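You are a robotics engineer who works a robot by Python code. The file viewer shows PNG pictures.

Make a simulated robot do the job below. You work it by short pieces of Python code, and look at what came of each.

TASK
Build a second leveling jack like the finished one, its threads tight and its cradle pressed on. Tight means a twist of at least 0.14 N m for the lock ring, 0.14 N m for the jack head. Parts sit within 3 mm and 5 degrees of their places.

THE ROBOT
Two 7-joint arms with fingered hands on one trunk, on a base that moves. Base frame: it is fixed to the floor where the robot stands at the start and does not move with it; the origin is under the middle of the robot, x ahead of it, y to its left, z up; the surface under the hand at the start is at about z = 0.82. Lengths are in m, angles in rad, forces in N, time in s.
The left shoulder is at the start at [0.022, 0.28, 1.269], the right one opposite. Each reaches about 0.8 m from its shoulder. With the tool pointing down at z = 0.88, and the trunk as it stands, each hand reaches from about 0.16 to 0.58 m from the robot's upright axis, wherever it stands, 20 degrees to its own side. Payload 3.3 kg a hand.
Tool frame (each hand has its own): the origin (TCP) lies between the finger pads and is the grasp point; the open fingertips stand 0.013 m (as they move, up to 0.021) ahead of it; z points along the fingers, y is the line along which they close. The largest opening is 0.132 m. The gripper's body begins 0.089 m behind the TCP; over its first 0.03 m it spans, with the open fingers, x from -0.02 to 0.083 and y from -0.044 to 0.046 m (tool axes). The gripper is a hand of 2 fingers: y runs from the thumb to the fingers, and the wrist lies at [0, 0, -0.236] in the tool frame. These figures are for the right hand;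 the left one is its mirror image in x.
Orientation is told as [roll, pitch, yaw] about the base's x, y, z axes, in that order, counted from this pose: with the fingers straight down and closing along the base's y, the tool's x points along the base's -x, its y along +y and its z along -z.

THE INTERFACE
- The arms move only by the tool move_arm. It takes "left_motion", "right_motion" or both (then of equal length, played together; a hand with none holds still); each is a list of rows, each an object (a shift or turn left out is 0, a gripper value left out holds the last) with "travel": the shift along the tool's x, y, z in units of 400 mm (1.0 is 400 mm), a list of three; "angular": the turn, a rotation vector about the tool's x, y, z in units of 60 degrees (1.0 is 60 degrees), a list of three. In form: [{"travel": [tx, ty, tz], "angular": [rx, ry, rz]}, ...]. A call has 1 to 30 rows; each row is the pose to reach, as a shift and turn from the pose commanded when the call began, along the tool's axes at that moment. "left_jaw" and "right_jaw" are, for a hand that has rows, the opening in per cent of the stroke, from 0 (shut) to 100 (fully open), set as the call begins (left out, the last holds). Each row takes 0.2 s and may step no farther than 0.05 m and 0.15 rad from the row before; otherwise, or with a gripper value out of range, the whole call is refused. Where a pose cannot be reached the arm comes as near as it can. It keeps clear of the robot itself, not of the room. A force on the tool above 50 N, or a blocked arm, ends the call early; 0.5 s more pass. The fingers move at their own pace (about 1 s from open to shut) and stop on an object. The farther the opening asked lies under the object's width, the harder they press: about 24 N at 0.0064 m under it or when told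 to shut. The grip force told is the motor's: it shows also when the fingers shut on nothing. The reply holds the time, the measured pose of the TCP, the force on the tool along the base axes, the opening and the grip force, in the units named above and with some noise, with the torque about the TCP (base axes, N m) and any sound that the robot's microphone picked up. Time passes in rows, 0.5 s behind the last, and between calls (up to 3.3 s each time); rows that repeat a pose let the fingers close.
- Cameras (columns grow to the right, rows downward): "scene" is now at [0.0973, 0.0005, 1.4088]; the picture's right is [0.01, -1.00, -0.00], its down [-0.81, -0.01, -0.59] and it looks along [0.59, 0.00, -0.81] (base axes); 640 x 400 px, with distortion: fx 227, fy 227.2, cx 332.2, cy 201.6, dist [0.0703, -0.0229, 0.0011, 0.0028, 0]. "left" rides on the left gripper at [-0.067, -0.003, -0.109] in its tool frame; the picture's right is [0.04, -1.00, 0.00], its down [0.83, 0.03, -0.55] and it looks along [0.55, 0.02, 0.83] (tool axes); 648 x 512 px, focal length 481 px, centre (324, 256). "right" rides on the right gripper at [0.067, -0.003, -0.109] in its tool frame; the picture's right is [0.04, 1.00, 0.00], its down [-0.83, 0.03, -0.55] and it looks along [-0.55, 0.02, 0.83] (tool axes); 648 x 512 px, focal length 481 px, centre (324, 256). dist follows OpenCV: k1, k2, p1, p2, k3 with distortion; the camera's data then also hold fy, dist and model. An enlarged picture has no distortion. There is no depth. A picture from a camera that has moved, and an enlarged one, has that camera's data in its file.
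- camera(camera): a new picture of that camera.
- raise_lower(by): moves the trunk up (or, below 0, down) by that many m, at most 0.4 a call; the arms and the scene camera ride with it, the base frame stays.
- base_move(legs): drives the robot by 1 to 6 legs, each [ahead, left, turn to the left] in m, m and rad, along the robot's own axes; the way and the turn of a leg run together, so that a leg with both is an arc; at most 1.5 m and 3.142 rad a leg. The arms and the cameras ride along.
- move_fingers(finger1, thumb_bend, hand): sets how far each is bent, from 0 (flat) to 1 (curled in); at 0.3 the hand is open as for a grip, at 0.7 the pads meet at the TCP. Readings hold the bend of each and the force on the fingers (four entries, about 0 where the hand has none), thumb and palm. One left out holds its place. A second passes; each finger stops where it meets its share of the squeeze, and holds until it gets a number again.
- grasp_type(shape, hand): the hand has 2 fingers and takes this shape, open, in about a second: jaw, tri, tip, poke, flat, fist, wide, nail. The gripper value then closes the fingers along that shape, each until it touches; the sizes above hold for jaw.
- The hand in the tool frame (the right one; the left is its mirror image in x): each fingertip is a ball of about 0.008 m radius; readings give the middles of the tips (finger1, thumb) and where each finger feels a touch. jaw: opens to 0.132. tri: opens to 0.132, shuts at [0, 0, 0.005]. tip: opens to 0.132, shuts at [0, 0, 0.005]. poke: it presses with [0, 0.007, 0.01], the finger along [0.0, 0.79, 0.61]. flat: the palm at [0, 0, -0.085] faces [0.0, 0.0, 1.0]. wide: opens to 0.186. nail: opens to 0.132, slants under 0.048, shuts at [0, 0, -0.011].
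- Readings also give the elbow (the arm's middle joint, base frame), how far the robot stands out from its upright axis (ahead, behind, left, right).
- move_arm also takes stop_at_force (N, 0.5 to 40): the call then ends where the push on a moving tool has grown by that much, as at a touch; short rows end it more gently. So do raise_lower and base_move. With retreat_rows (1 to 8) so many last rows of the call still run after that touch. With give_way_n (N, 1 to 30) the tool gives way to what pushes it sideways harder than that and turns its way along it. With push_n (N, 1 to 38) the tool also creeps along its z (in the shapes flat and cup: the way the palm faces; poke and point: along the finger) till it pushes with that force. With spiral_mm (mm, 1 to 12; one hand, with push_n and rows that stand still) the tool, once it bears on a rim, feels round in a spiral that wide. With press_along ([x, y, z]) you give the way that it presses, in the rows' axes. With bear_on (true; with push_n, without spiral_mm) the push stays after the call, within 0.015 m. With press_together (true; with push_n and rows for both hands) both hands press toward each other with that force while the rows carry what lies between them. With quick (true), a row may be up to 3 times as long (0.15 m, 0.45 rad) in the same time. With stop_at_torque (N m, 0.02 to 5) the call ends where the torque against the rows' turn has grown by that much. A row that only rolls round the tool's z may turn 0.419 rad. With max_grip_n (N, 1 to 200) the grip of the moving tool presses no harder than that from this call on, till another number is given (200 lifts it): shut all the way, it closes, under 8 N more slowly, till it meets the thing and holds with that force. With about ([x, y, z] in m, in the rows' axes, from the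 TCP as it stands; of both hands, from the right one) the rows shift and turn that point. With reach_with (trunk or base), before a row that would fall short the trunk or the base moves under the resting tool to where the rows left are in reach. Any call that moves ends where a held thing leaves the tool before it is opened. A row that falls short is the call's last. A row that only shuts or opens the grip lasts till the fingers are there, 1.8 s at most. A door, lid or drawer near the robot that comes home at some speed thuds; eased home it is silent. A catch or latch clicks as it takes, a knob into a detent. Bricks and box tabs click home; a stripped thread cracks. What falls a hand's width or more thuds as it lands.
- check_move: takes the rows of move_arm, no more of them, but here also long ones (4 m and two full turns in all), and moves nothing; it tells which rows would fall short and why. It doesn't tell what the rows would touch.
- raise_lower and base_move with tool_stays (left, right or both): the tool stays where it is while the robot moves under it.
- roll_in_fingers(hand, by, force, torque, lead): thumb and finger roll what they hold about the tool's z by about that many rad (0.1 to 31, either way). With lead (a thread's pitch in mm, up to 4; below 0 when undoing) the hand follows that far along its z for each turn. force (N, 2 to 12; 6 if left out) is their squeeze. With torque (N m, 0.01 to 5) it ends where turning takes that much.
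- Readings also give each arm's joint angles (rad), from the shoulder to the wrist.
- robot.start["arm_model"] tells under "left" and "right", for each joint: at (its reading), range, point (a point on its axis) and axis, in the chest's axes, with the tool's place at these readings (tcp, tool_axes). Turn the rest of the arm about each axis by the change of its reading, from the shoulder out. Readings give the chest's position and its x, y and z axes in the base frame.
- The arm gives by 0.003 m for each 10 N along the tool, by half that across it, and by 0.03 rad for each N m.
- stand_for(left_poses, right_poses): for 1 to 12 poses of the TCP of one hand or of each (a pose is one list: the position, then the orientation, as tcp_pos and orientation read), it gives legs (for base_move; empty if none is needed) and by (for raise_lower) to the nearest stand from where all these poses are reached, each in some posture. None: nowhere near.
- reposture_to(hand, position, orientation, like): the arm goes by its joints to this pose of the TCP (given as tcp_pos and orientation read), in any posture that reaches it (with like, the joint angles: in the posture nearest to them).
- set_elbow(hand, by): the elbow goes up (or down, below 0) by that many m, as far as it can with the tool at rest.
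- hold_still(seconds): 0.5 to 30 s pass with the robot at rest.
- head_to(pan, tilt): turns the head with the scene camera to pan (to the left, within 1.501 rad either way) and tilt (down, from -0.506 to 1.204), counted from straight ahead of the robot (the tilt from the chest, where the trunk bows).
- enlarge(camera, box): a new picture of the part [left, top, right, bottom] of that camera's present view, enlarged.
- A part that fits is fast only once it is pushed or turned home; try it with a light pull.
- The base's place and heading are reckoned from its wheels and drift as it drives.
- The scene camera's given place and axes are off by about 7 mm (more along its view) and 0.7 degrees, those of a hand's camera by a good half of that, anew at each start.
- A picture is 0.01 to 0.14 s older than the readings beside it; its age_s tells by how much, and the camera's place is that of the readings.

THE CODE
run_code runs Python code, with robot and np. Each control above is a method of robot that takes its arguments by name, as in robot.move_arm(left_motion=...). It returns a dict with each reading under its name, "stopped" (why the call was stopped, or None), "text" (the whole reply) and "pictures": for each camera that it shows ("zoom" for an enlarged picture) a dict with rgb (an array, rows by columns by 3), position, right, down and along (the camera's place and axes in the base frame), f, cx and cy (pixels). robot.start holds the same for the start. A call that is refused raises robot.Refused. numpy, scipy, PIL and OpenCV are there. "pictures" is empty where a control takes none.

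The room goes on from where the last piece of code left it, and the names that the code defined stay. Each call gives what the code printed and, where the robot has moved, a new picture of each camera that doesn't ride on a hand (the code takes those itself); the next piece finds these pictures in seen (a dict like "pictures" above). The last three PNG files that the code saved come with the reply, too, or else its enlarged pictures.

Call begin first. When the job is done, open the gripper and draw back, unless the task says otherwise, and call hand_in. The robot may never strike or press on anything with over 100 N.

Request:
begin()

```text
The code runs in /workdir/runs/start0.
clock: 0.0
left_tcp_pos: [0.3834, 0.1442, 1.049]
left_orientation: [0.0, 0.003, -0.002]
left_contact_force: [0.4, -0.2, 0.3]
left_moment: [0.01, -0.03, 0.02]
left_gripper_width: 0.1318
left_gripper_force: 0.0
left_shape: jaw
left_bend: [0.3, 0.3]
left_finger forces: [0.0, 0.2, 0.0, 0.1, 0.0, 0.0]
left_fingertips: [[-0.0002, 0.0735, 0.0051], [0.0, -0.0753, 0.005]]
left_joint angles: [2.059, 0.244, -1.915, 1.74, -1.274, 0.417, -1.663]
left_elbow: [0.2821, 0.3254, 1.3916]
right_tcp_pos: [0.3751, -0.1649, 1.1542]
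right_orientation: [0.001, 0.001, 0.001]
right_contact_force: [-0.1, 1.0, -0.4]
right_moment: [0.03, 0.0, 0.01]
right_gripper_width: 0.1319
right_gripper_force: 0.1
right_shape: jaw
right_bend: [0.3, 0.3]
right_finger forces: [0.0, 0.0, 0.1, 0.1, 0.0, 0.0]
right_fingertips: [[-0.0002, 0.074, 0.0049], [-0.0001, -0.0747, 0.0051]]
right_joint angles: [2.347, 0.276, -1.939, 1.702, -1.346, 0.705, 1.367]
right_elbow: [0.233, -0.335, 1.4614]
trunk travel left (down, up): [-0.55, 0.211]
robot x, y, heading: [0.0003, -0.0029, -0.001]
stands out: [0.475, 0.28, 0.385, 0.398]
chest position: [0.0082, -0.0001, 1.2676]
chest axes: [[0.9999, 0.0, -0.0144], [0.0, 1.0, 0.0001], [0.0144, -0.0001, 0.9999]]
head pan, tilt: [0.007, 0.934]
at 0 s; pictures: scene
```

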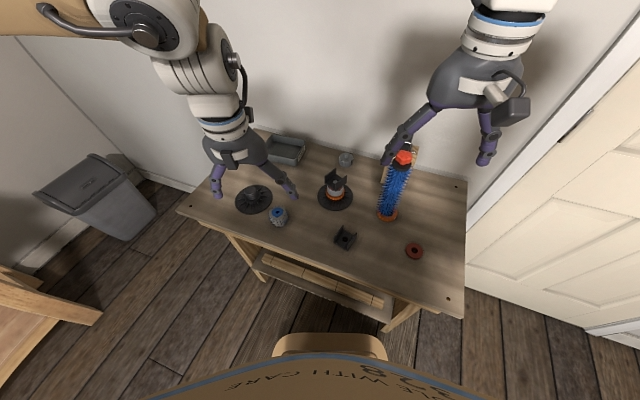

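```python
from PIL import Image
def sv(p,name):
    Image.fromarray(p['rgb']).save(name)
r=robot.enlarge(camera='scene',box=[220,120,440,280]); sv(r['pictures']['zoom'],'a.png')
r=robot.camera(camera='left'); sv(r['pictures']['left'],'b.png')
r=robot.camera(camera='right'); sv(r['pictures']['right'],'c.png')
print(r['text']); print({k:v for k,v in r['pictures']['right'].items() if k!='rgb'})
print(robot.start.keys()); print(robot.start['arm_model'])
```

```text
taken
{'position': array([ 0.3065, -0.1676,  1.2639]), 'right': array([-0.0408,  0.9992, -0.0016]), 'down': array([0.8329, 0.035 , 0.5523]), 'along': array([ 0.5519,  0.0213, -0.8337]), 'f': 480.6, 'cx': 324.0, 'cy': 256.0, 'age_s': 0.046}
dict_keys(['stopped', 'text', 'clock', 'left_tcp_pos', 'left_orientation', 'left_contact_force', 'left_moment', 'left_gripper_width', 'left_gripper_force', 'left_shape', 'left_bend', 'left_finger forces', 'left_fingertips', 'left_joint angles', 'left_elbow', 'right_tcp_pos', 'right_orientation', 'right_contact_force', 'right_moment', 'right_gripper_width', 'right_gripper_force', 'right_shape', 'right_bend', 'right_finger forces', 'right_fingertips', 'right_joint angles', 'right_elbow', 'trunk travel left (down, up)', 'robot x, y, heading', 'stands out', 'chest position', 'chest axes', 'head pan, tilt', 'pictures', 'arm_model'])
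{'left': {'at': [2.06019, 0.24504, -1.91428, 1.74044, -1.27496, 0.41801, -1.664], 'range': [[-1.15192, 2.96706], [-0.40143, 2.56563], [-2.56563, 2.56563], [0.03491, 2.51327], [-1.46608, 1.46608], [-2.00713, 2.00713], [-3.00197, 3.00197]], 'point': [[0.0151, 0.2143, 0.0009], [0.0151, 0.2803, 0.0009], [0.0897, 0.3015, 0.041], [0.2741, 0.3251, 0.1293], [0.3415, 0.1412, 0.0891], [0.3712, 0.1438, 0.0249], [0.3721, 0.1439, -0.0301]], 'axis': [[0.0, -1.0, 0.0001], [-0.4735, 0.0001, 0.8808], [-0.8545, -0.2427, -0.4594], [0.3739, 0.3267, -0.868], [-0.9031, -0.0849, -0.4209], [-0.0931, 0.9957, -0.0012], [-0.0165, -0.0003, 0.9999]], 'slides': [False, False, False, False, False, False, False], 'tcp': [0.3751, 0.1439, -0.2114], 'tool_axes': [[-0.9999, 0.0, -0.0165], [0.0, 1.0, 0.0003], [0.0165, 0.0003, -0.9999]]}, 'right': {'at': [2.34817, 0.27646, -1.93906, 1.70135, -1.34652, 0.70599, 1.36694], 'range': [[-1.15192, 2.96706], [-0.40143, 2.56563], [-2.56563, 2.56563], [0.03491, 2.51327], [-1.46608, 1.46608], [-2.00713, 2.00713], [-3.00197, 3.00197]], 'point': [[0.0151, -0.214, 0.0009], [0.0151, -0.2801, 0.001], [0.0747, -0.3039, 0.0601], [0.2263, -0.3342, 0.1961], [0.3147, -0.1553, 0.1824], [0.3606, -0.1646, 0.1293], [0.3616, -0.1646, 0.0743]], 'axis': [[0.0, -1.0, 0.0001], [0.7042, -0.0001, -0.71], [0.6831, -0.2729, 0.6775], [-0.5872, 0.3464, 0.7316], [0.7338, -0.1538, 0.6618], [0.2026, 0.9793, 0.003], [0.0175, -0.0006, -0.9998]], 'slides': [False, False, False, False, False, False, False], 'tcp': [0.3648, -0.1647, -0.107], 'tool_axes': [[-0.9998, 0.0002, -0.0175], [0.0002, 1.0, -0.0006], [0.0175, -0.0006, -0.9998]]}}
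at 0 s; pictures: a.png, b.png, c.png
```

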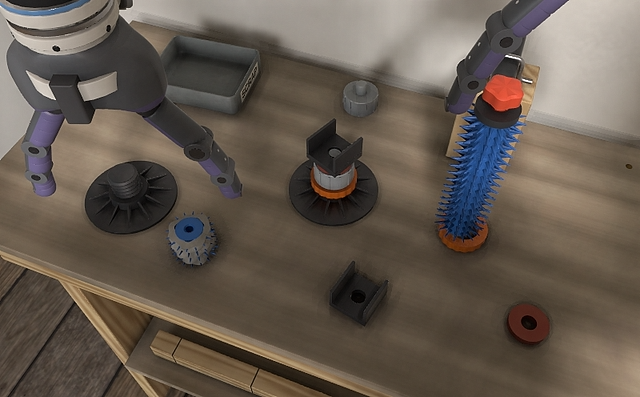

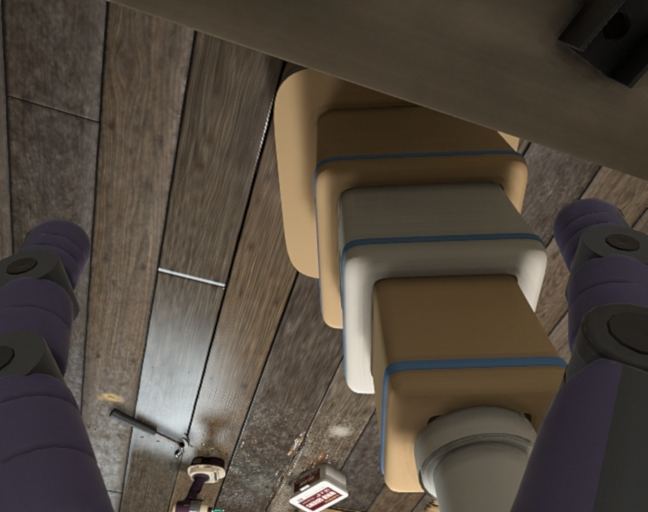

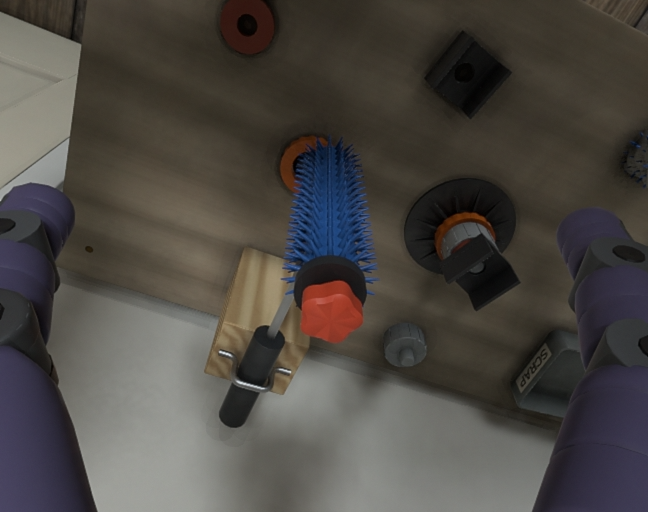

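```python
r=robot.enlarge(camera='scene',box=[300,140,372,212]); sv(r['pictures']['zoom'],'a.png')
r=robot.enlarge(camera='scene',box=[226,170,298,242]); sv(r['pictures']['zoom'],'b.png')
r=robot.enlarge(camera='scene',box=[350,130,450,270]); sv(r['pictures']['zoom'],'c.png')
print({k:v for k,v in r['pictures']['zoom'].items() if k!='rgb'}, r['pictures']['zoom']['rgb'].shape)
print({k:v for k,v in robot.start['pictures']['scene'].items() if k!='rgb'})
```

```text
{'position': array([9.7300e-02, 5.0000e-04, 1.4088e+00]), 'right': array([ 7.2e-03, -1.0e+00, -1.0e-04]), 'down': array([-0.8056, -0.0057, -0.5924]), 'along': array([ 0.5924,  0.0044, -0.8057]), 'f': 648.5, 'cx': 129.9, 'cy': 203.0, 'age_s': 0.038} (397, 640, 3)
{'position': array([9.7300e-02, 5.0000e-04, 1.4088e+00]), 'right': array([ 7.2e-03, -1.0e+00, -1.0e-04]), 'down': array([-0.8056, -0.0057, -0.5924]), 'along': array([ 0.5924,  0.0044, -0.8057]), 'f': 227.0, 'cx': 332.2, 'cy': 201.6, 'fy': 227.2, 'dist': array([ 0.0703, -0.0229,  0.0011,  0.0028,  0.    ]), 'model': 'radial', 'age_s': 0.038}
at 0 s; pictures: a.png, b.png, c.png
```

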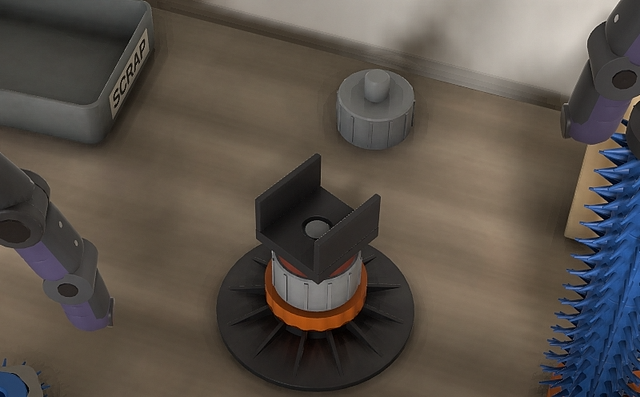

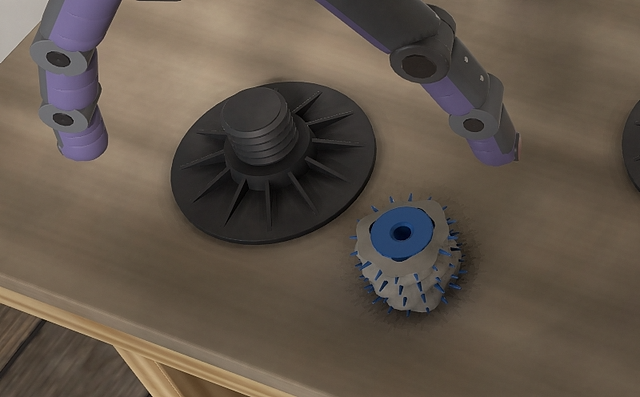

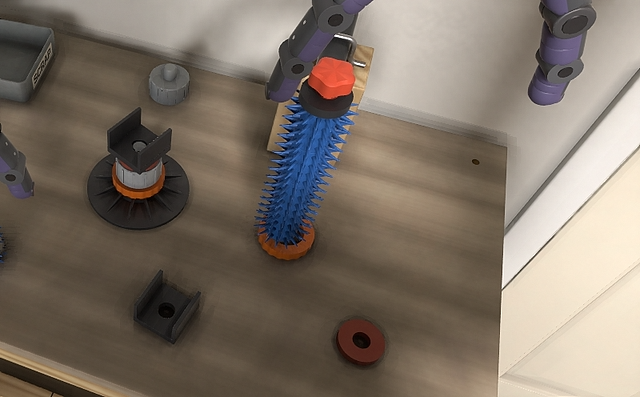

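```python
r=robot.enlarge(camera='right',box=[370,160,570,380]); sv(r['pictures']['zoom'],'a.png')
r=robot.enlarge(camera='right',box=[170,110,420,440]); sv(r['pictures']['zoom'],'b.png')
r=robot.enlarge(camera='right',box=[400,10,540,130]); sv(r['pictures']['zoom'],'c.png')
```

```text
at 0 s; pictures: a.png, b.png, c.png
```

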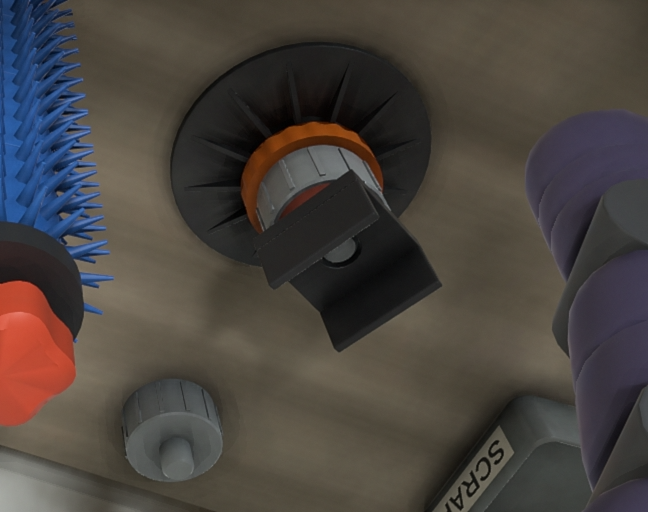

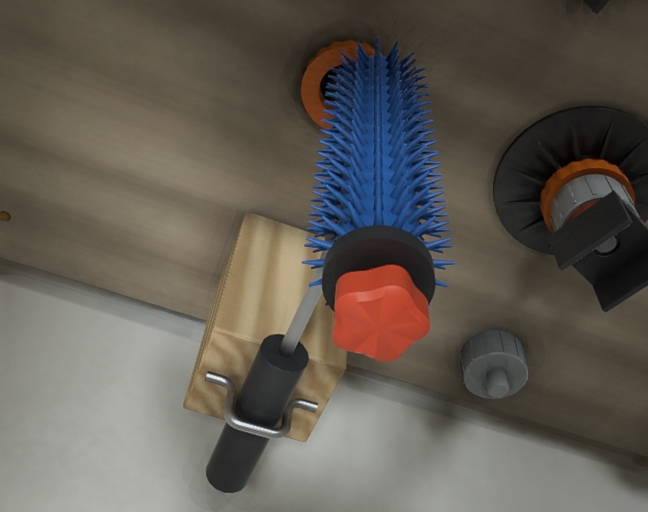

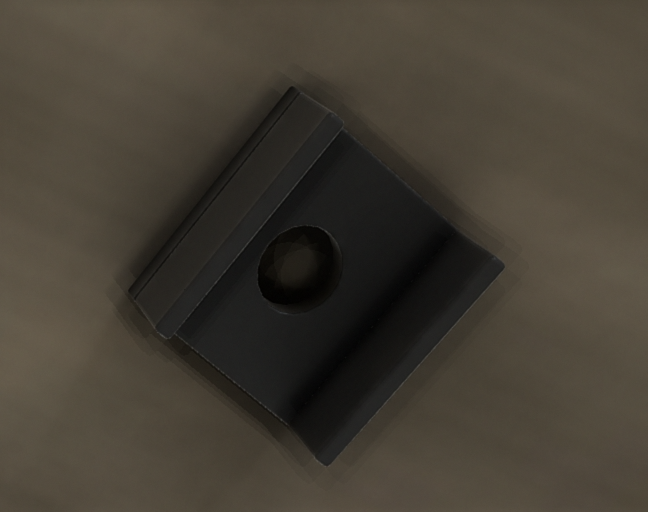

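```python
import cv2
from scipy.spatial.transform import Rotation as Rot
np.set_printoptions(precision=4,suppress=True)
def ray(p,u,v):
    if 'dist' in p and p.get('dist') is not None:
        K=np.array([[p['f'],0,p['cx']],[0,p.get('fy',p['f']),p['cy']],[0,0,1.]])
        x,y=cv2.undistortPoints(np.array([[[u,v]]],float),K,np.array(p['dist'],float))[0,0]
    else:
        x,y=(u-p['cx'])/p['f'],(v-p['cy'])/p['f']
    d=x*np.array(p['right'])+y*np.array(p['down'])+np.array(p['along'])
    return np.array(p['position'],float),d/np.linalg.norm(d)
def onz(p,u,v,z):
    o,d=ray(p,u,v); return o+d*(z-o[2])/d[2]
def tri(*obs):
    A=np.zeros((3,3));b=np.zeros(3);rs=[]
    for p,u,v in obs:
        o,d=ray(p,u,v);M=np.eye(3)-np.outer(d,d);A+=M;b+=M@o;rs.append((o,M))
    X=np.linalg.solve(A,b)
    return X,[round(float(np.linalg.norm(M@(X-o))),4) for o,M in rs]
def proj(p,X):
    d=np.asarray(X,float)-p['position']
    x,y,z=d@p['right'],d@p['down'],d@p['along']
    x=x/z;y=y/z
    if 'dist' in p and p.get('dist') is not None:
        k1,k2,p1,p2,k3=p['dist'];r2=x*x+y*y;f=1+k1*r2+k2*r2*r2+k3*r2**3
        x,y=x*f+2*p1*x*y+p2*(r2+2*x*x),y*f+p1*(r2+2*y*y)+2*p2*x*y
    return np.stack([p['cx']+p['f']*x,p['cy']+p.get('fy',p['f'])*y],-1)
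S0=robot.start['pictures']['scene']
R0=robot.camera(camera='right')['pictures']['right']
Z1=robot.enlarge(camera='scene',box=[220,120,440,280])['pictures']['zoom']
print('washer',tri((Z1,529,321),(R0,247,25)))
print('cradle hole',tri((Z1,358,296),(R0,464,72)))
print('head pin',tri((Z1,361,85),(R0,407,360)))
print('fin pin',tri((Z1,335,153),(R0,478,269)))
print('knob',tri((Z1,503,90),(R0,331,316)))
print('tablehole',tri((Z1,629,166),(R0,89,249)))
for n,uv in dict(ring=(463,235),base=(131,198),fin=(333,192),oldroller=(192,250)).items(): print(n,onz(Z1,*uv,0.82))
print(onz(R0,307,165,0.83))
```

```text
washer (array([ 0.3737, -0.2312,  0.8047]), [0.0018, 0.0018])
cradle hole (array([ 0.4045, -0.0354,  0.804 ]), [0.001, 0.001])
head pin (array([ 0.7424, -0.0465,  0.8314]), [0.0021, 0.0021])
fin pin (array([ 0.5704, -0.0063,  0.8743]), [0.0027, 0.0027])
knob (array([ 0.4851, -0.1567,  1.0552]), [0.0002, 0.0002])
tablehole (array([ 0.6376, -0.4423,  0.7677]), [0.0016, 0.0016])
ring [ 0.4816 -0.1657  0.82  ]
base [0.5357 0.2564 0.82  ]
fin [ 0.5473 -0.0052  0.82  ]
oldroller [0.4576 0.1658 0.82  ]
[ 0.4895 -0.1772  0.83  ]
at 0 s; pictures: 012_zoom.png
```

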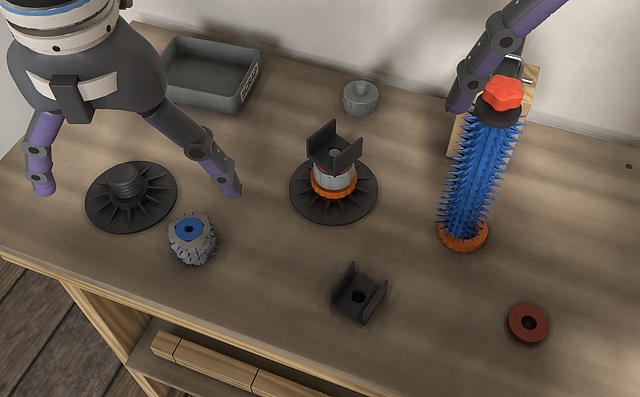

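```python
RD=np.diag([-1.,1,-1])
def ori2R(o): return Rot.from_euler('xyz',o).as_matrix()@RD
def R2ori(R): return Rot.from_matrix(R@RD).as_euler('xyz')
def Ryaw(yaw,pitch=0,roll=0): return ori2R([np.radians(roll),np.radians(pitch),np.radians(yaw)])
last={'r':robot.start}
def upd(r):
    if 'right_tcp_pos' in r: last['r']=r
    return r
def pose(h):
    r=last['r']; return np.array(r[h+'_tcp_pos'],float),ori2R(r[h+'_orientation'])
cmd={}
def brief(r,hs=('left','right')):
    s='t=%.1f stopped=%s'%(r['clock'],r['stopped'])
    for h in hs:
        s+='\n %s p=%s o(deg)=%s F=%s M=%s w=%.4f gf=%.1f'%(h,np.array(r[h+'_tcp_pos']),np.degrees(r[h+'_orientation']).round(1),r[h+'_contact_force'],r[h+'_moment'],r[h+'_gripper_width'],r[h+'_gripper_force'])
    print(s)
def mkrows(p0,R0,p1,R1,step=0.03,astep=0.12,n=None):
    dp=R0.T@(np.asarray(p1)-p0); rv=Rot.from_matrix(R0.T@R1).as_rotvec()
    if n is None: n=int(max(1,np.ceil(np.linalg.norm(dp)/step),np.ceil(np.linalg.norm(rv)/astep)))
    return [{'travel':(dp*(i/n)/0.4).tolist(),'angular':(rv*(i/n)/np.radians(60)).tolist()} for i in range(1,n+1)]
def goto(h,p1=None,R1=None,step=0.03,astep=0.12,jaw=None,quiet=False,hold=0,**kw):
    p0,R0=pose(h)
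    if p1 is None:p1=p0
    if R1 is None:R1=R0
    p1=np.asarray(p1,float)
    rows=mkrows(p0,R0,p1,R1,step,astep)
    if len(rows)+hold>30:
        rv=Rot.from_matrix(R0.T@R1).as_rotvec()
        r=goto(h,(p0+p1)/2,R0@Rot.from_rotvec(rv/2).as_matrix(),step,astep,jaw,True,**kw)
        if r['stopped']: brief(r,(h,)); return r
        return goto(h,p1,R1,step,astep,jaw,quiet,hold,**kw)
    a={h+'_motion':rows+[rows[-1]]*hold}
    if jaw is not None:a[h+'_jaw']=jaw
    r=upd(robot.move_arm(**a,**kw))
    if not quiet: brief(r,(h,))
    return r
def chk(h,p1,R1):
    p0,R0=pose(h)
    rows=mkrows(p0,R0,np.asarray(p1,float),R1,n=6)
    r=robot.check_move(**{h+'_motion':rows}); print(r['text'])
def cam(c,name=None):
    p=robot.camera(camera=c)['pictures'][c]
    if name: sv(p,name)
    return p
def zoom(c,box,name=None):
    p=robot.enlarge(camera=c,box=[int(round(b)) for b in box])['pictures']['zoom']
    if name: sv(p,name)
    return p
chk('right',[0.36,-0.34,1.10],Ryaw(50,-10))
chk('left',[0.45,0.30,1.08],Ryaw(90,0))
chk('left',[0.45,0.25,1.05],Ryaw(170,0))
```

```text
every row is in reach
right fingertips at the last pose, as now bent (base frame): [[0.302, -0.292, 1.096], [0.415, -0.387, 1.096]]
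every row is in reach
left fingertips at the last pose, as now bent (base frame): [[0.374, 0.3, 1.076], [0.523, 0.3, 1.077]]
every row is in reach
left fingertips at the last pose, as now bent (base frame): [[0.436, 0.177, 1.046], [0.461, 0.324, 1.047]]
at 0 s; pictures: scene
```

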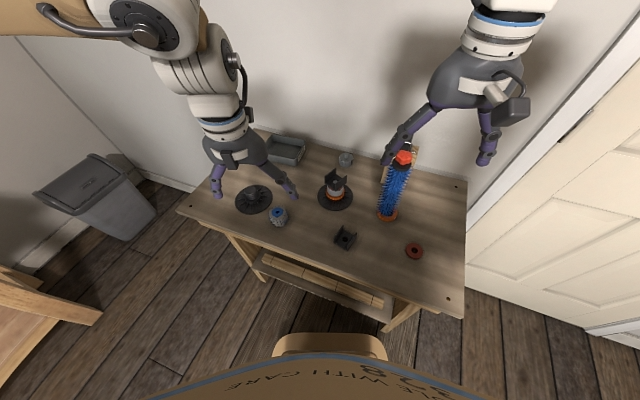

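```python
goto('right',[0.33,-0.30,1.15],Ryaw(25,0))
goto('right',[0.36,-0.34,1.0],Ryaw(50,-15))
R1=cam('right','a.png')
goto('left',[0.42,0.22,1.05],Ryaw(90,0))
goto('left',[0.45,0.22,1.02],Ryaw(170,0))
L1=cam('left','b.png')
print(last['r']['text'])
```

```text
t=2.2 stopped=None
 right p=[ 0.3272 -0.3004  1.1503] o(deg)=[-0.3 -0.2 25. ] F=[0.2, 1.1, -0.4] M=[0.01, 0.0, 0.04] w=0.1319 gf=0.1
t=3.8 stopped=None
 right p=[ 0.359  -0.3403  0.9997] o(deg)=[  0.3 -15.   50.3] F=[-0.1, 1.0, 0.3] M=[0.05, 0.03, 0.01] w=0.1319 gf=0.1
t=7.2 stopped=None
 left p=[0.4188 0.2194 1.049 ] o(deg)=[-0.1  0.  90. ] F=[0.9, -0.9, 0.1] M=[-0.02, -0.01, 0.0] w=0.1318 gf=0.0
t=10.6 stopped=None
 left p=[0.4518 0.222  1.0214] o(deg)=[ -0.1   0.  169.9] F=[0.2, 0.2, -0.3] M=[0.0, -0.01, -0.01] w=0.1318 gf=0.0
clock: 10.6
left_tcp_pos: [0.4518, 0.222, 1.0214]
left_orientation: [-0.002, 0.0, 2.966]
left_contact_force: [0.2, 0.2, -0.3]
left_moment: [0.0, -0.01, -0.01]
left_gripper_width: 0.1318
left_gripper_force: 0.0
left_shape: jaw
left_bend: [0.3, 0.3]
left_finger forces: [0.1, 0.0, 0.1, 0.0, 0.0, 0.0]
left_fingertips: [[-0.0002, 0.0735, 0.0051], [0.0, -0.0753, 0.005]]
left_joint angles: [1.977, 0.339, -2.054, 1.45, -1.271, 0.408, 0.911]
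left_elbow: [0.2891, 0.3509, 1.3667]
right_tcp_pos: [0.3591, -0.3401, 0.9993]
right_orientation: [0.003, -0.263, 0.873]
right_contact_force: [-0.3, -1.1, 0.0]
right_moment: [0.01, 0.0, -0.01]
right_gripper_width: 0.1319
right_gripper_force: 0.0
right_shape: jaw
right_bend: [0.3, 0.3]
right_finger forces: [0.0, 0.1, 0.0, 0.1, 0.0, 0.0]
right_fingertips: [[-0.0002, 0.074, 0.0049], [-0.0001, -0.0747, 0.0051]]
right_joint angles: [2.135, 1.121, -2.175, 2.124, -1.103, 0.12, 0.11]
right_elbow: [0.1546, -0.5331, 1.3292]
left joints allow a turn about the tool's z of: [4.189, -2.094]
trunk travel left (down, up): [-0.55, 0.211]
robot x, y, heading: [0.0003, -0.0029, -0.001]
stands out: [0.497, 0.28, 0.426, 0.606]
chest position: [0.008, -0.001, 1.2692]
chest axes: [[0.9999, 0.0, -0.0141], [0.0, 1.0, 0.001], [0.0141, -0.001, 0.9999]]
head pan, tilt: [0.007, 0.934]
at 11 s; pictures: scene, a.png, b.png
```

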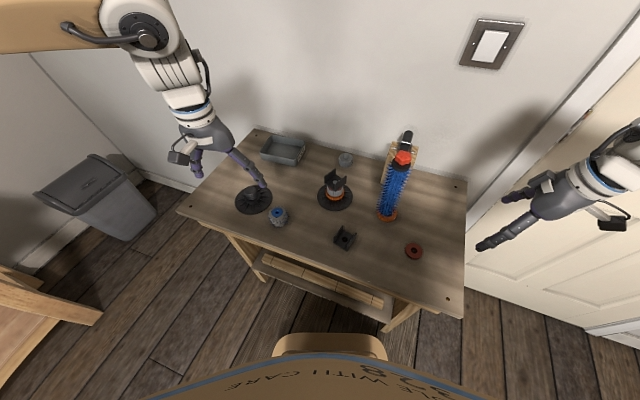

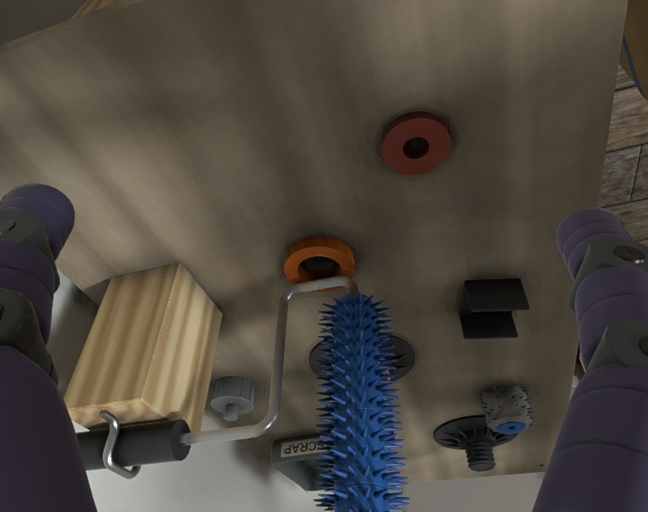

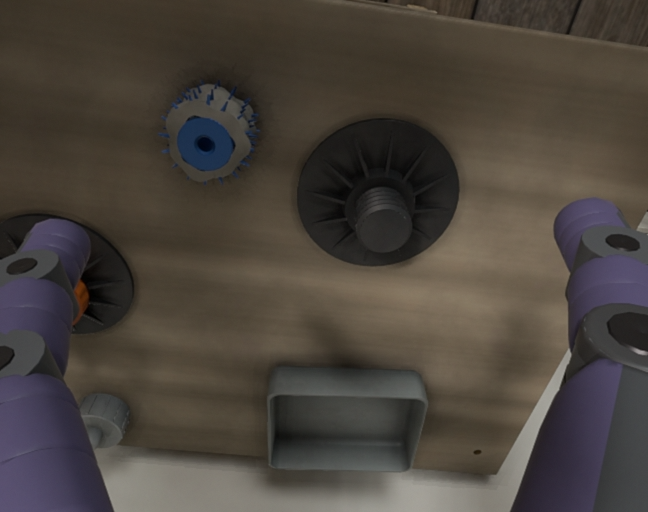

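```python
Zr=zoom('right',[250,210,410,340],'a.png')
Z2=zoom('scene',[360,180,420,230],'b.png')
Zb=zoom('left',[280,110,480,280],'c.png')
print('washer',tri((Z1,529,321),(R0,247,25),(R1,416,147)))
print('head pin',tri((Z1,361,85),(R0,407,360),(R1,231,416)))
print('oldroller',tri((Z1,189,229),(R1,512,427),(L1,205,144)))
print('post top',tri((Z1,122,175),(R1,481,466),(L1,384,229)))
print('ring',tri((R0,308,165),(R1,320,266)))
```

```text
washer (array([ 0.3699, -0.2266,  0.8211]), [0.0036, 0.0037, 0.0023])
head pin (array([ 0.7208, -0.0485,  0.8539]), [0.0055, 0.0039, 0.0033])
oldroller (array([0.4625, 0.1545, 0.8674]), [0.0079, 0.003, 0.0059])
post top (array([0.5397, 0.246 , 0.8705]), [0.0094, 0.0052, 0.0059])
ring (array([ 0.4895, -0.1764,  0.8319]), [0.0008, 0.0008])
at 11 s; pictures: a.png, b.png, c.png
```

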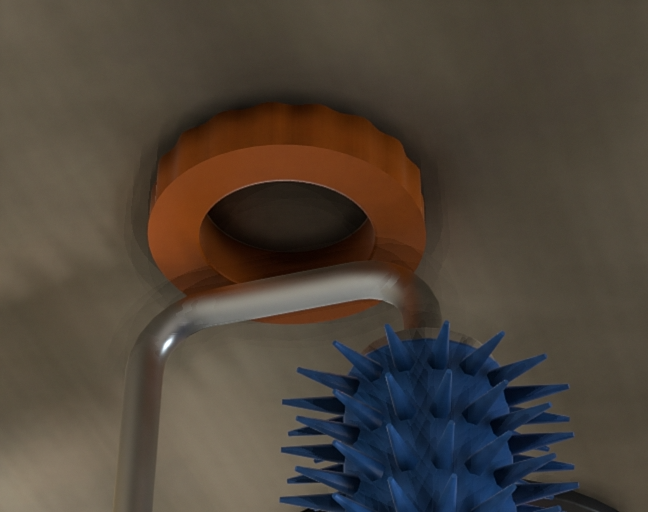

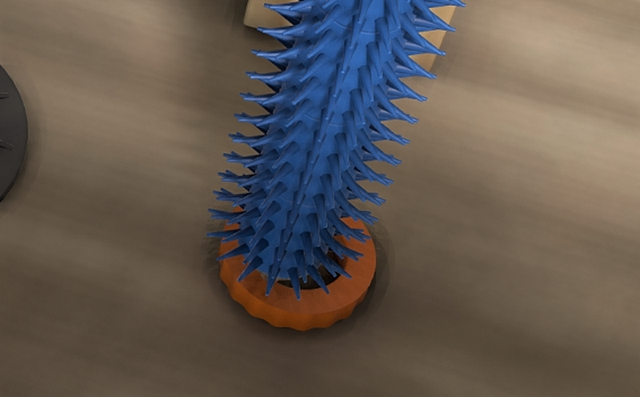

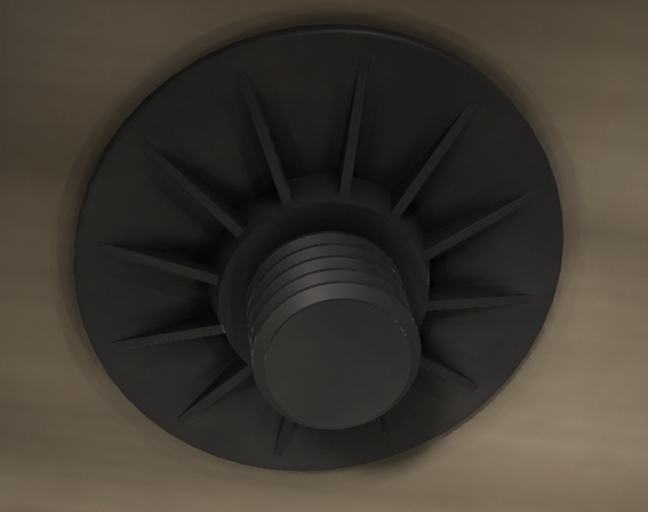

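```python
chk('right',[0.42,-0.33,0.93],Ryaw(73,-40))
chk('left',[0.45,0.07,0.94],Ryaw(160,40))
print(robot.stand_for(left_poses=[[0.72,-0.048,0.835,0,0,2.8]])['text'])
print(robot.stand_for(right_poses=[[0.72,-0.048,0.835,0,0,0]])['text'])
print(robot.stand_for(left_poses=[[0.54,0.25,0.85,0,0,2.8]])['text'])
print(robot.stand_for(right_poses=[[0.54,0.25,0.85,0,0,0]])['text'])
for uv in [(176,210),(463,318),(467,180),(254,128)]: print(onz(S0,*uv,0.82))
```

```text
every row is in reach
right fingertips at the last pose, as now bent (base frame): [[0.351, -0.305, 0.927], [0.493, -0.348, 0.927]]
every row is in reach
left fingertips at the last pose, as now bent (base frame): [[0.426, -0.002, 0.937], [0.477, 0.138, 0.936]]
legs: [[0.075, 0.0, 0.0], [0.0, 0.0, -1.047]]
by: -0.1
legs: [[0.15, 0.075, 0.0], [0.0, 0.0, 0.524]]
by: -0.1
legs: [[0.075, 0.0, 0.0]]
by: -0.1
legs: [[0.225, 0.3, 0.0]]
by: 0.0
[0.4953 0.4832 0.82  ]
[ 0.2037 -0.296   0.82  ]
[ 0.6242 -0.4496  0.82  ]
[0.9082 0.3326 0.82  ]
at 11 s; pictures: scene
```

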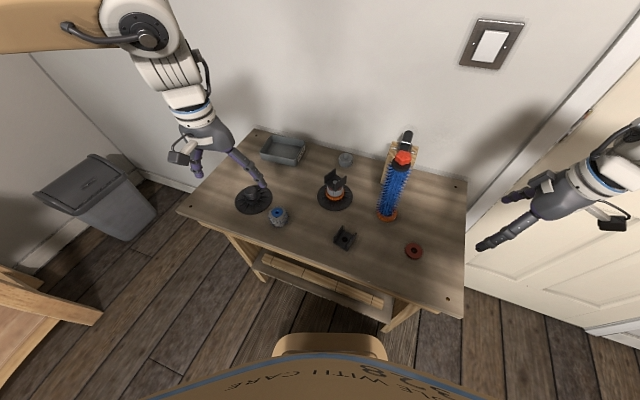

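```python
goto('right',[0.42,-0.33,0.93],Ryaw(73,-40))
R2=cam('right','a.png')
goto('left',[0.42,0.08,1.02],Ryaw(160,20))
goto('left',[0.45,0.05,0.92],Ryaw(155,45))
L2=cam('left','b.png')
```

```text
t=12.4 stopped=None
 right p=[ 0.4213 -0.3294  0.9307] o(deg)=[  0.2 -39.9  73. ] F=[-0.2, -0.6, 0.9] M=[0.04, -0.03, 0.02] w=0.1319 gf=0.1
t=13.9 stopped=None
 left p=[0.4175 0.0791 1.0222] o(deg)=[  0.   20.1 160.3] F=[-0.4, -0.4, 0.0] M=[0.03, 0.02, 0.0] w=0.1318 gf=0.1
t=15.2 stopped=None
 left p=[0.45   0.0497 0.9163] o(deg)=[  0.3  45.  155.4] F=[-0.2, -0.7, -0.2] M=[0.03, -0.01, -0.02] w=0.1318 gf=0.1
at 15 s; pictures: scene, a.png, b.png
```

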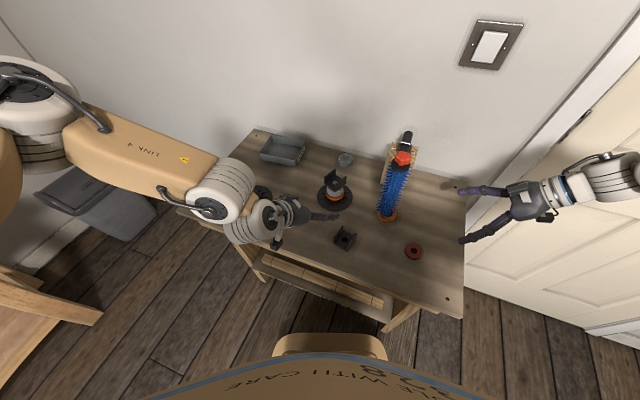

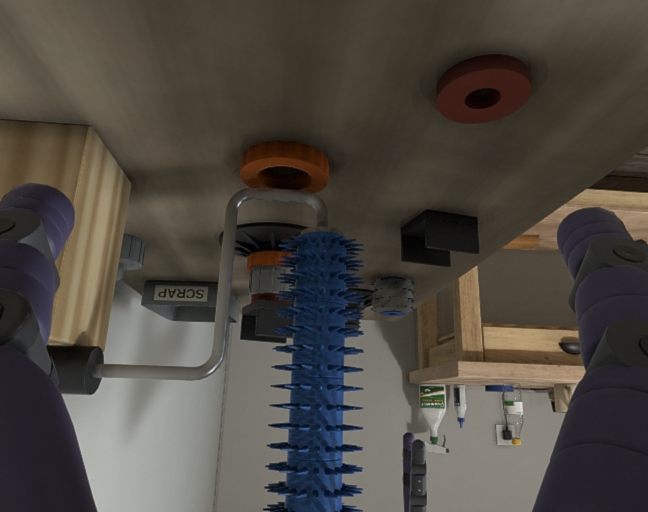

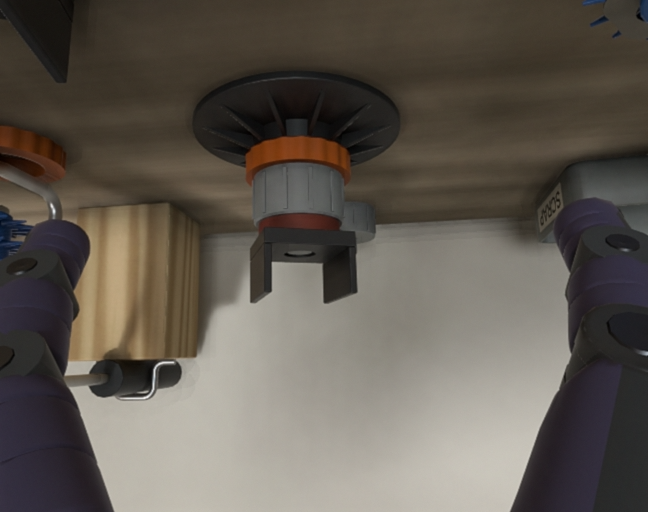

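```python
Zf=zoom('left',[170,60,430,320],'a.png')
Zr2=zoom('right',[200,120,380,270],'b.png')
Zl2=zoom('left',[0,110,130,260],'c.png')
for p in (Zf,Zr2,Zl2): print({k:v for k,v in p.items() if k!='rgb'})
```

```text
{'position': array([0.338 , 0.1045, 0.9478]), 'right': array([0.4461, 0.8946, 0.0267]), 'down': array([ 0.1667, -0.1123,  0.9796]), 'along': array([ 0.8794, -0.4325, -0.1992]), 'f': 946.3, 'cx': 371.3, 'cy': 386.0, 'age_s': 0.03}
{'position': array([ 0.3883, -0.4469,  0.9713]), 'right': array([-0.9646,  0.2626, -0.0245]), 'down': array([0.0522, 0.281 , 0.9582]), 'along': array([ 0.2586,  0.923 , -0.2848]), 'f': 1640.3, 'cx': 440.1, 'cy': 464.2, 'age_s': 0.042}
{'position': array([0.338 , 0.1045, 0.9478]), 'right': array([0.4461, 0.8946, 0.0267]), 'down': array([ 0.1667, -0.1123,  0.9796]), 'along': array([ 0.8794, -0.4325, -0.1992]), 'f': 1640.3, 'cx': 1105.9, 'cy': 498.3, 'age_s': 0.03}
at 15 s; pictures: a.png, b.png, c.png
```

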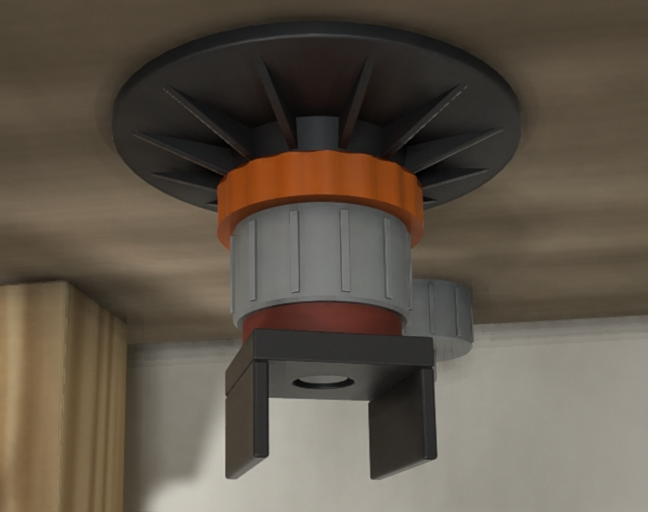

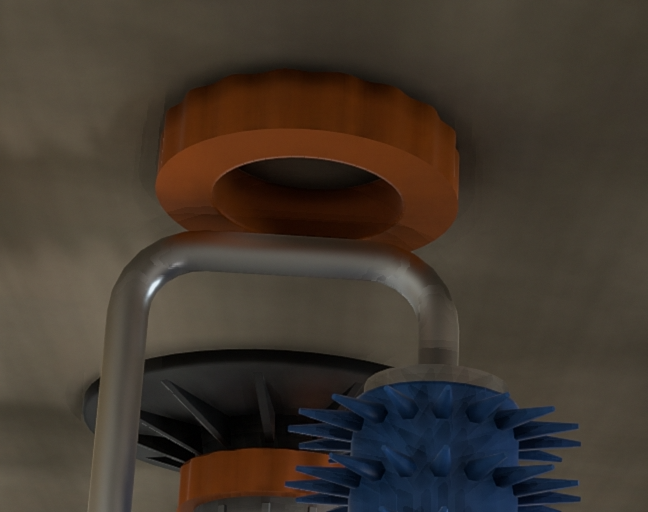

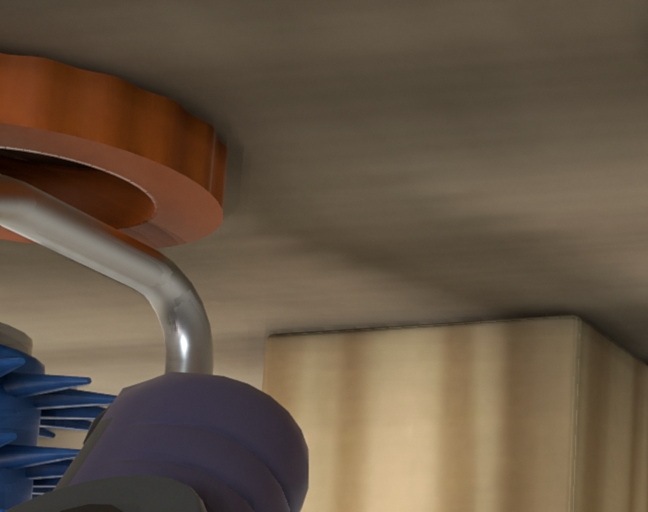

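```python
print('ring top c',tri((Zr,287,234),(Zr2,308,196)))
print('ring top c',tri((Zr,287,234),(Zr2,308,196),(R0,308,165)))
print('wire roller corner',tri((Zr,405,288),(Zr2,420,272)))
print('wire far corner',tri((Zr,160,325),(Zr2,142,268)), tri((Zr,160,325),(Zr2,142,268),(Zl2,172,295)))
print('roller bottom axis',tri((Zr,422,330),(Zr2,438,365)))
print('washer',tri((R0,247,25),(R1,416,147),(R2,482,98)))
print('fin pin',tri((Zf,324,383),(R0,478,269)),tri((Zf,324,383),(Z1,335,153)))
# ring diameter
print(np.linalg.norm(onz(Zr2,156,188,0.831)-onz(Zr2,459,203,0.831)),np.linalg.norm(onz(Zr2,214,193,0.831)-onz(Zr2,403,200,0.831)))
print(np.linalg.norm(onz(R1,381,147,0.826)-onz(R1,451,147,0.826)),np.linalg.norm(onz(R1,403,147,0.826)-onz(R1,429,147,0.826)))
print('block corners',onz(R2,90,125,0.82),onz(R2,131,184,0.82),onz(R1,180,264,0.82),onz(R1,222,311,0.82),onz(R1,110,278,0.82))
```

```text
ring top c (array([ 0.4939, -0.1715,  0.83  ]), [0.0003, 0.0003])
ring top c (array([ 0.4905, -0.1761,  0.833 ]), [0.0016, 0.0015, 0.0021])
wire roller corner (array([ 0.4768, -0.1523,  0.84  ]), [0.0009, 0.0009])
wire far corner (array([ 0.525 , -0.1766,  0.8441]), [0.0008, 0.0008]) (array([ 0.5233, -0.1789,  0.8455]), [0.0008, 0.0011, 0.0005])
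roller bottom axis (array([ 0.4681, -0.1621,  0.8629]), [0.0011, 0.0011])
washer (array([ 0.3698, -0.2293,  0.8274]), [0.0006, 0.0004, 0.0003])
fin pin (array([ 0.5564, -0.0157,  0.897 ]), [0.0016, 0.0016]) (array([ 0.543, -0.008,  0.9  ]), [0.0016, 0.0016])
0.0588130859552847 0.036763926524689586
0.04574415355672057 0.016990680584669522
block corners [ 0.5905 -0.2428  0.82  ] [ 0.619  -0.1659  0.82  ] [ 0.5937 -0.2404  0.82  ] [ 0.6165 -0.1696  0.82  ] [ 0.6588 -0.2656  0.82  ]
at 15 s; pictures: none, as the robot has not moved
```

```python
goto('left',[0.40,0.12,1.02],Ryaw(160,20),quiet=True)
goto('left',[0.36,0.27,1.05],Ryaw(160,0))
views={'right':[],'left':[]}
def snap(h,name=None,still=0.5):
    if still: upd(robot.hold_still(seconds=still))
    r=robot.camera(camera=h); p=r['pictures'][h]
    p['tcp'],p['R']=pose(h)
    if name: sv(p,name)
    return p
goto('right',[0.36,-0.29,0.95],Ryaw(60,0))
W=np.array([0.37,-0.229,0.827])
cal=[]
for dp,yaw,pit in [((-0.02,-0.03,0.12),60,0),((-0.005,-0.005,0.05),60,0),((-0.005,-0.005,0.05),0,0),((-0.03,-0.02,0.06),-45,0),((-0.05,-0.01,0.13),0,0),((-0.02,-0.05,0.07),30,-15),((-0.005,-0.005,0.05),110,0),((-0.01,-0.01,0.05),160,0),((0.01,-0.04,0.11),140,0)]:
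    r=goto('right',W+dp,Ryaw(yaw,pit),quiet=True,stop_at_force=None) if False else goto('right',W+dp,Ryaw(yaw,pit),quiet=True)
    if r['stopped']: print(r['text']);break
    cal.append(snap('right')); brief(last['r'],('right',))
def sheet(ims,name,cols=3,sc=0.5):
    ims=[cv2.resize(i,None,fx=sc,fy=sc,interpolation=cv2.INTER_AREA) for i in ims]
    while len(ims)%cols: ims.append(np.zeros_like(ims[0]))
    Image.fromarray(np.vstack([np.hstack(ims[i:i+cols]) for i in range(0,len(ims),cols)])).save(name)
sheet([p['rgb'] for p in cal],'a.png')
```

```text
t=18.3 stopped=None
 left p=[0.3595 0.2691 1.0507] o(deg)=[  0.4  -0.4 159.8] F=[-1.1, -0.7, 0.4] M=[0.02, -0.03, -0.02] w=0.1318 gf=0.0
t=20.3 stopped=None
 right p=[ 0.3588 -0.2893  0.9511] o(deg)=[-0.2  0.  59.9] F=[0.5, -0.1, -0.3] M=[-0.03, 0.01, -0.01] w=0.1319 gf=0.0
t=21.7 stopped=None
 right p=[ 0.3497 -0.2588  0.945 ] o(deg)=[-0.1  0.  60.1] F=[-0.9, -0.5, 0.4] M=[0.02, 0.01, -0.01] w=0.1319 gf=0.1
t=23.8 stopped=None
 right p=[ 0.3664 -0.2348  0.8781] o(deg)=[ 0.2  0.3 60.1] F=[-0.3, 0.2, -0.7] M=[0.02, 0.01, -0.03] w=0.1319 gf=0.0
t=26.5 stopped=None
 right p=[ 0.3644 -0.233   0.877 ] o(deg)=[ 0.   0.1 -0.5] F=[-0.2, 0.1, 0.0] M=[0.0, 0.01, -0.03] w=0.1319 gf=0.0
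t=28.7 stopped=None
 right p=[ 0.34   -0.2505  0.8868] o(deg)=[ -0.1   0.1 -44.6] F=[0.2, 1.2, 0.7] M=[-0.03, -0.04, -0.01] w=0.1319 gf=0.1
t=31.0 stopped=None
 right p=[ 0.3208 -0.2394  0.9572] o(deg)=[ 0.3 -0.4 -0.1] F=[1.4, 0.5, 0.6] M=[-0.05, 0.02, -0.04] w=0.1319 gf=0.1
t=33.1 stopped=None
 right p=[ 0.3491 -0.2797  0.8963] o(deg)=[  0.  -14.7  29.9] F=[-0.4, -0.7, 0.0] M=[-0.01, -0.01, 0.01] w=0.1319 gf=0.0
t=36.3 stopped=None
 right p=[ 0.3655 -0.2327  0.8778] o(deg)=[  0.1   0.2 110. ] F=[0.2, 0.7, 0.2] M=[0.0, -0.02, -0.02] w=0.1319 gf=0.0
t=38.9 stopped=None
 right p=[ 0.3603 -0.2401  0.8778] o(deg)=[ -0.1  -0.2 160.1] F=[-0.4, 0.0, 1.0] M=[0.04, 0.0, 0.05] w=0.1319 gf=0.0
t=40.4 stopped=None
 right p=[ 0.3787 -0.2676  0.9355] o(deg)=[ -0.5   0.  140. ] F=[-0.1, 0.1, 0.0] M=[0.01, 0.0, 0.0] w=0.1319 gf=0.1
at 40 s; pictures: scene, a.png
```

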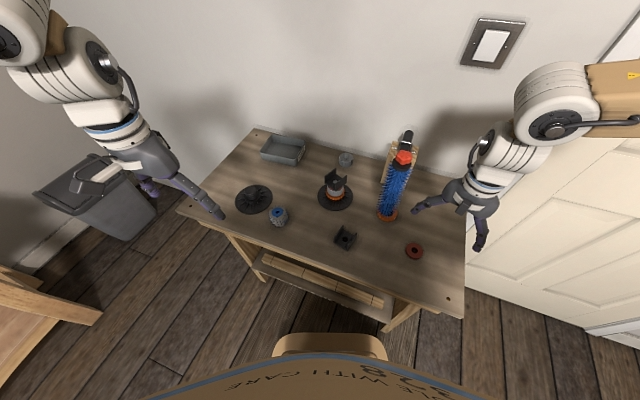

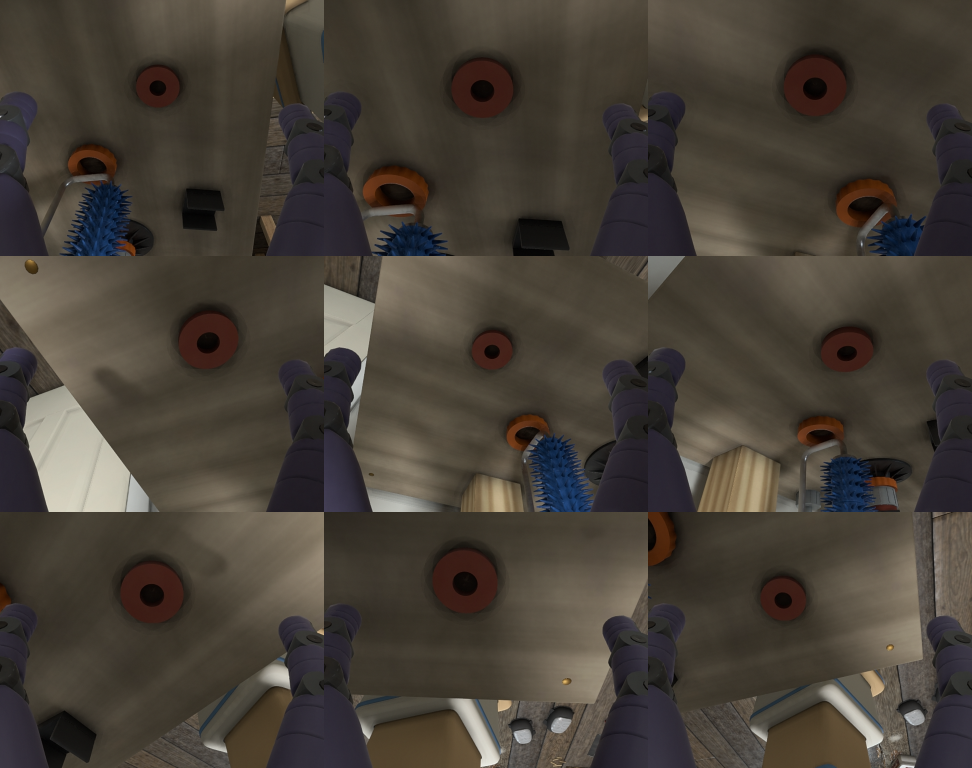

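```python
from scipy.optimize import least_squares
from scipy import ndimage as ndi
def camR(p): return np.stack([p['right'],p['down'],p['along']],1)
def fix(p,c):
    q=dict(p); Rc=camR(p); U,_,Vt=np.linalg.svd(Rc); Rc=U@Vt
    q['position']=np.array(p['position'])+Rc@c[:3]
    Rn=Rc@Rot.from_rotvec(c[3:6]).as_matrix()
    q['right'],q['down'],q['along']=Rn.T
    return q
def edge_pts(p,uv,rmax,chan,rmin=2,n=60,sign=1):
    im=cv2.GaussianBlur(chan.astype(np.float32),(0,0),0.8); out=[]
    for a in np.linspace(0,2*np.pi,n,endpoint=False):
        rr=np.arange(rmin,rmax,0.1); x=uv[0]+rr*np.cos(a); y=uv[1]+rr*np.sin(a)
        v=ndi.map_coordinates(im,[y,x],order=3,mode='nearest'); g=sign*np.gradient(v); i=np.argmax(g); out.append((x[i],y[i]))
    return np.array(out)
obs=[];ims=[]
for p in cal+[R0,R1,R2]:
    uv=proj(p,W); d=np.linalg.norm(W-p['position']); rp=0.0085/d*p['f']
    im=p['rgb'].astype(float)
    sub=cv2.GaussianBlur(im[...,0],(0,0),rp/3); u0,v0=int(uv[0]),int(uv[1]); k=int(rp*1.0)
    s=sub[max(0,v0-k):v0+k,u0-k:u0+k]; j=np.unravel_index(np.argmin(s),s.shape); uv=np.array([u0-k+j[1],max(0,v0-k)+j[0]],float)
    for it in range(2):
        e=edge_pts(p,uv,rp*1.7,im[...,0]); el=cv2.fitEllipse(e.astype(np.float32)); uv=np.array(el[0])
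    obs.append((p,e)); v=p['rgb'].copy()
    for x,y in e: v[int(round(y)),int(round(x))]=(0,255,0)
    v=np.pad(v,((60,60),(60,60),(0,0))); ims.append(v[int(uv[1]):int(uv[1])+120,int(uv[0]):int(uv[0])+120])
sheet(ims,'a.png',4,2)
def res(x):
    out=[]
    for p,e in obs:
        q=fix(p,x[:6]); 
        P=np.array([onz(q,u,v,x[8]) for u,v in e[::2]])
        out.append((np.linalg.norm(P[:,:2]-x[6:8],axis=1)-x[9])*1000)
    out.append(x[:3]/0.003*1.5); out.append(x[3:6]/0.005*1.5)
    return np.concatenate(out)
s=least_squares(res,np.r_[np.zeros(6),W,0.0085],loss='soft_l1',f_scale=0.7,x_scale=0.001)
print(s.x, np.sqrt(np.mean(s.fun**2)), np.sqrt(np.mean(res(np.r_[np.zeros(6),s.x[6:]])**2)))
CAL={'right':s.x[:6].copy(),'left':np.zeros(6)}
for p,e in obs:
    q=fix(p,s.x[:6]);P=np.array([onz(q,u,v,s.x[8]) for u,v in e]); print(((P.mean(0)-s.x[6:9])*1000).round(1),end=' ')
```

```text
[ 0.0001 -0.0009  0.0036  0.0027  0.0072 -0.0138  0.37   -0.2291  0.8253
  0.0085] 0.5494842727153385 1.39947565246821
[0.4 0.1 0. ] [ 0.3 -0.1  0. ] [-1.3  0.3  0. ] [0.1 0.5 0. ] [ 0.4 -0.7  0. ] [-0.  -0.5  0. ] [-0.7  0.3  0. ] [-0.3  0.   0. ] [ 0.9 -0.8  0. ] [-0.  0.  0.] [-0.6  0.3  0. ] [ 0.1 -0.1  0. ]
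at 40 s; pictures: a.png
```

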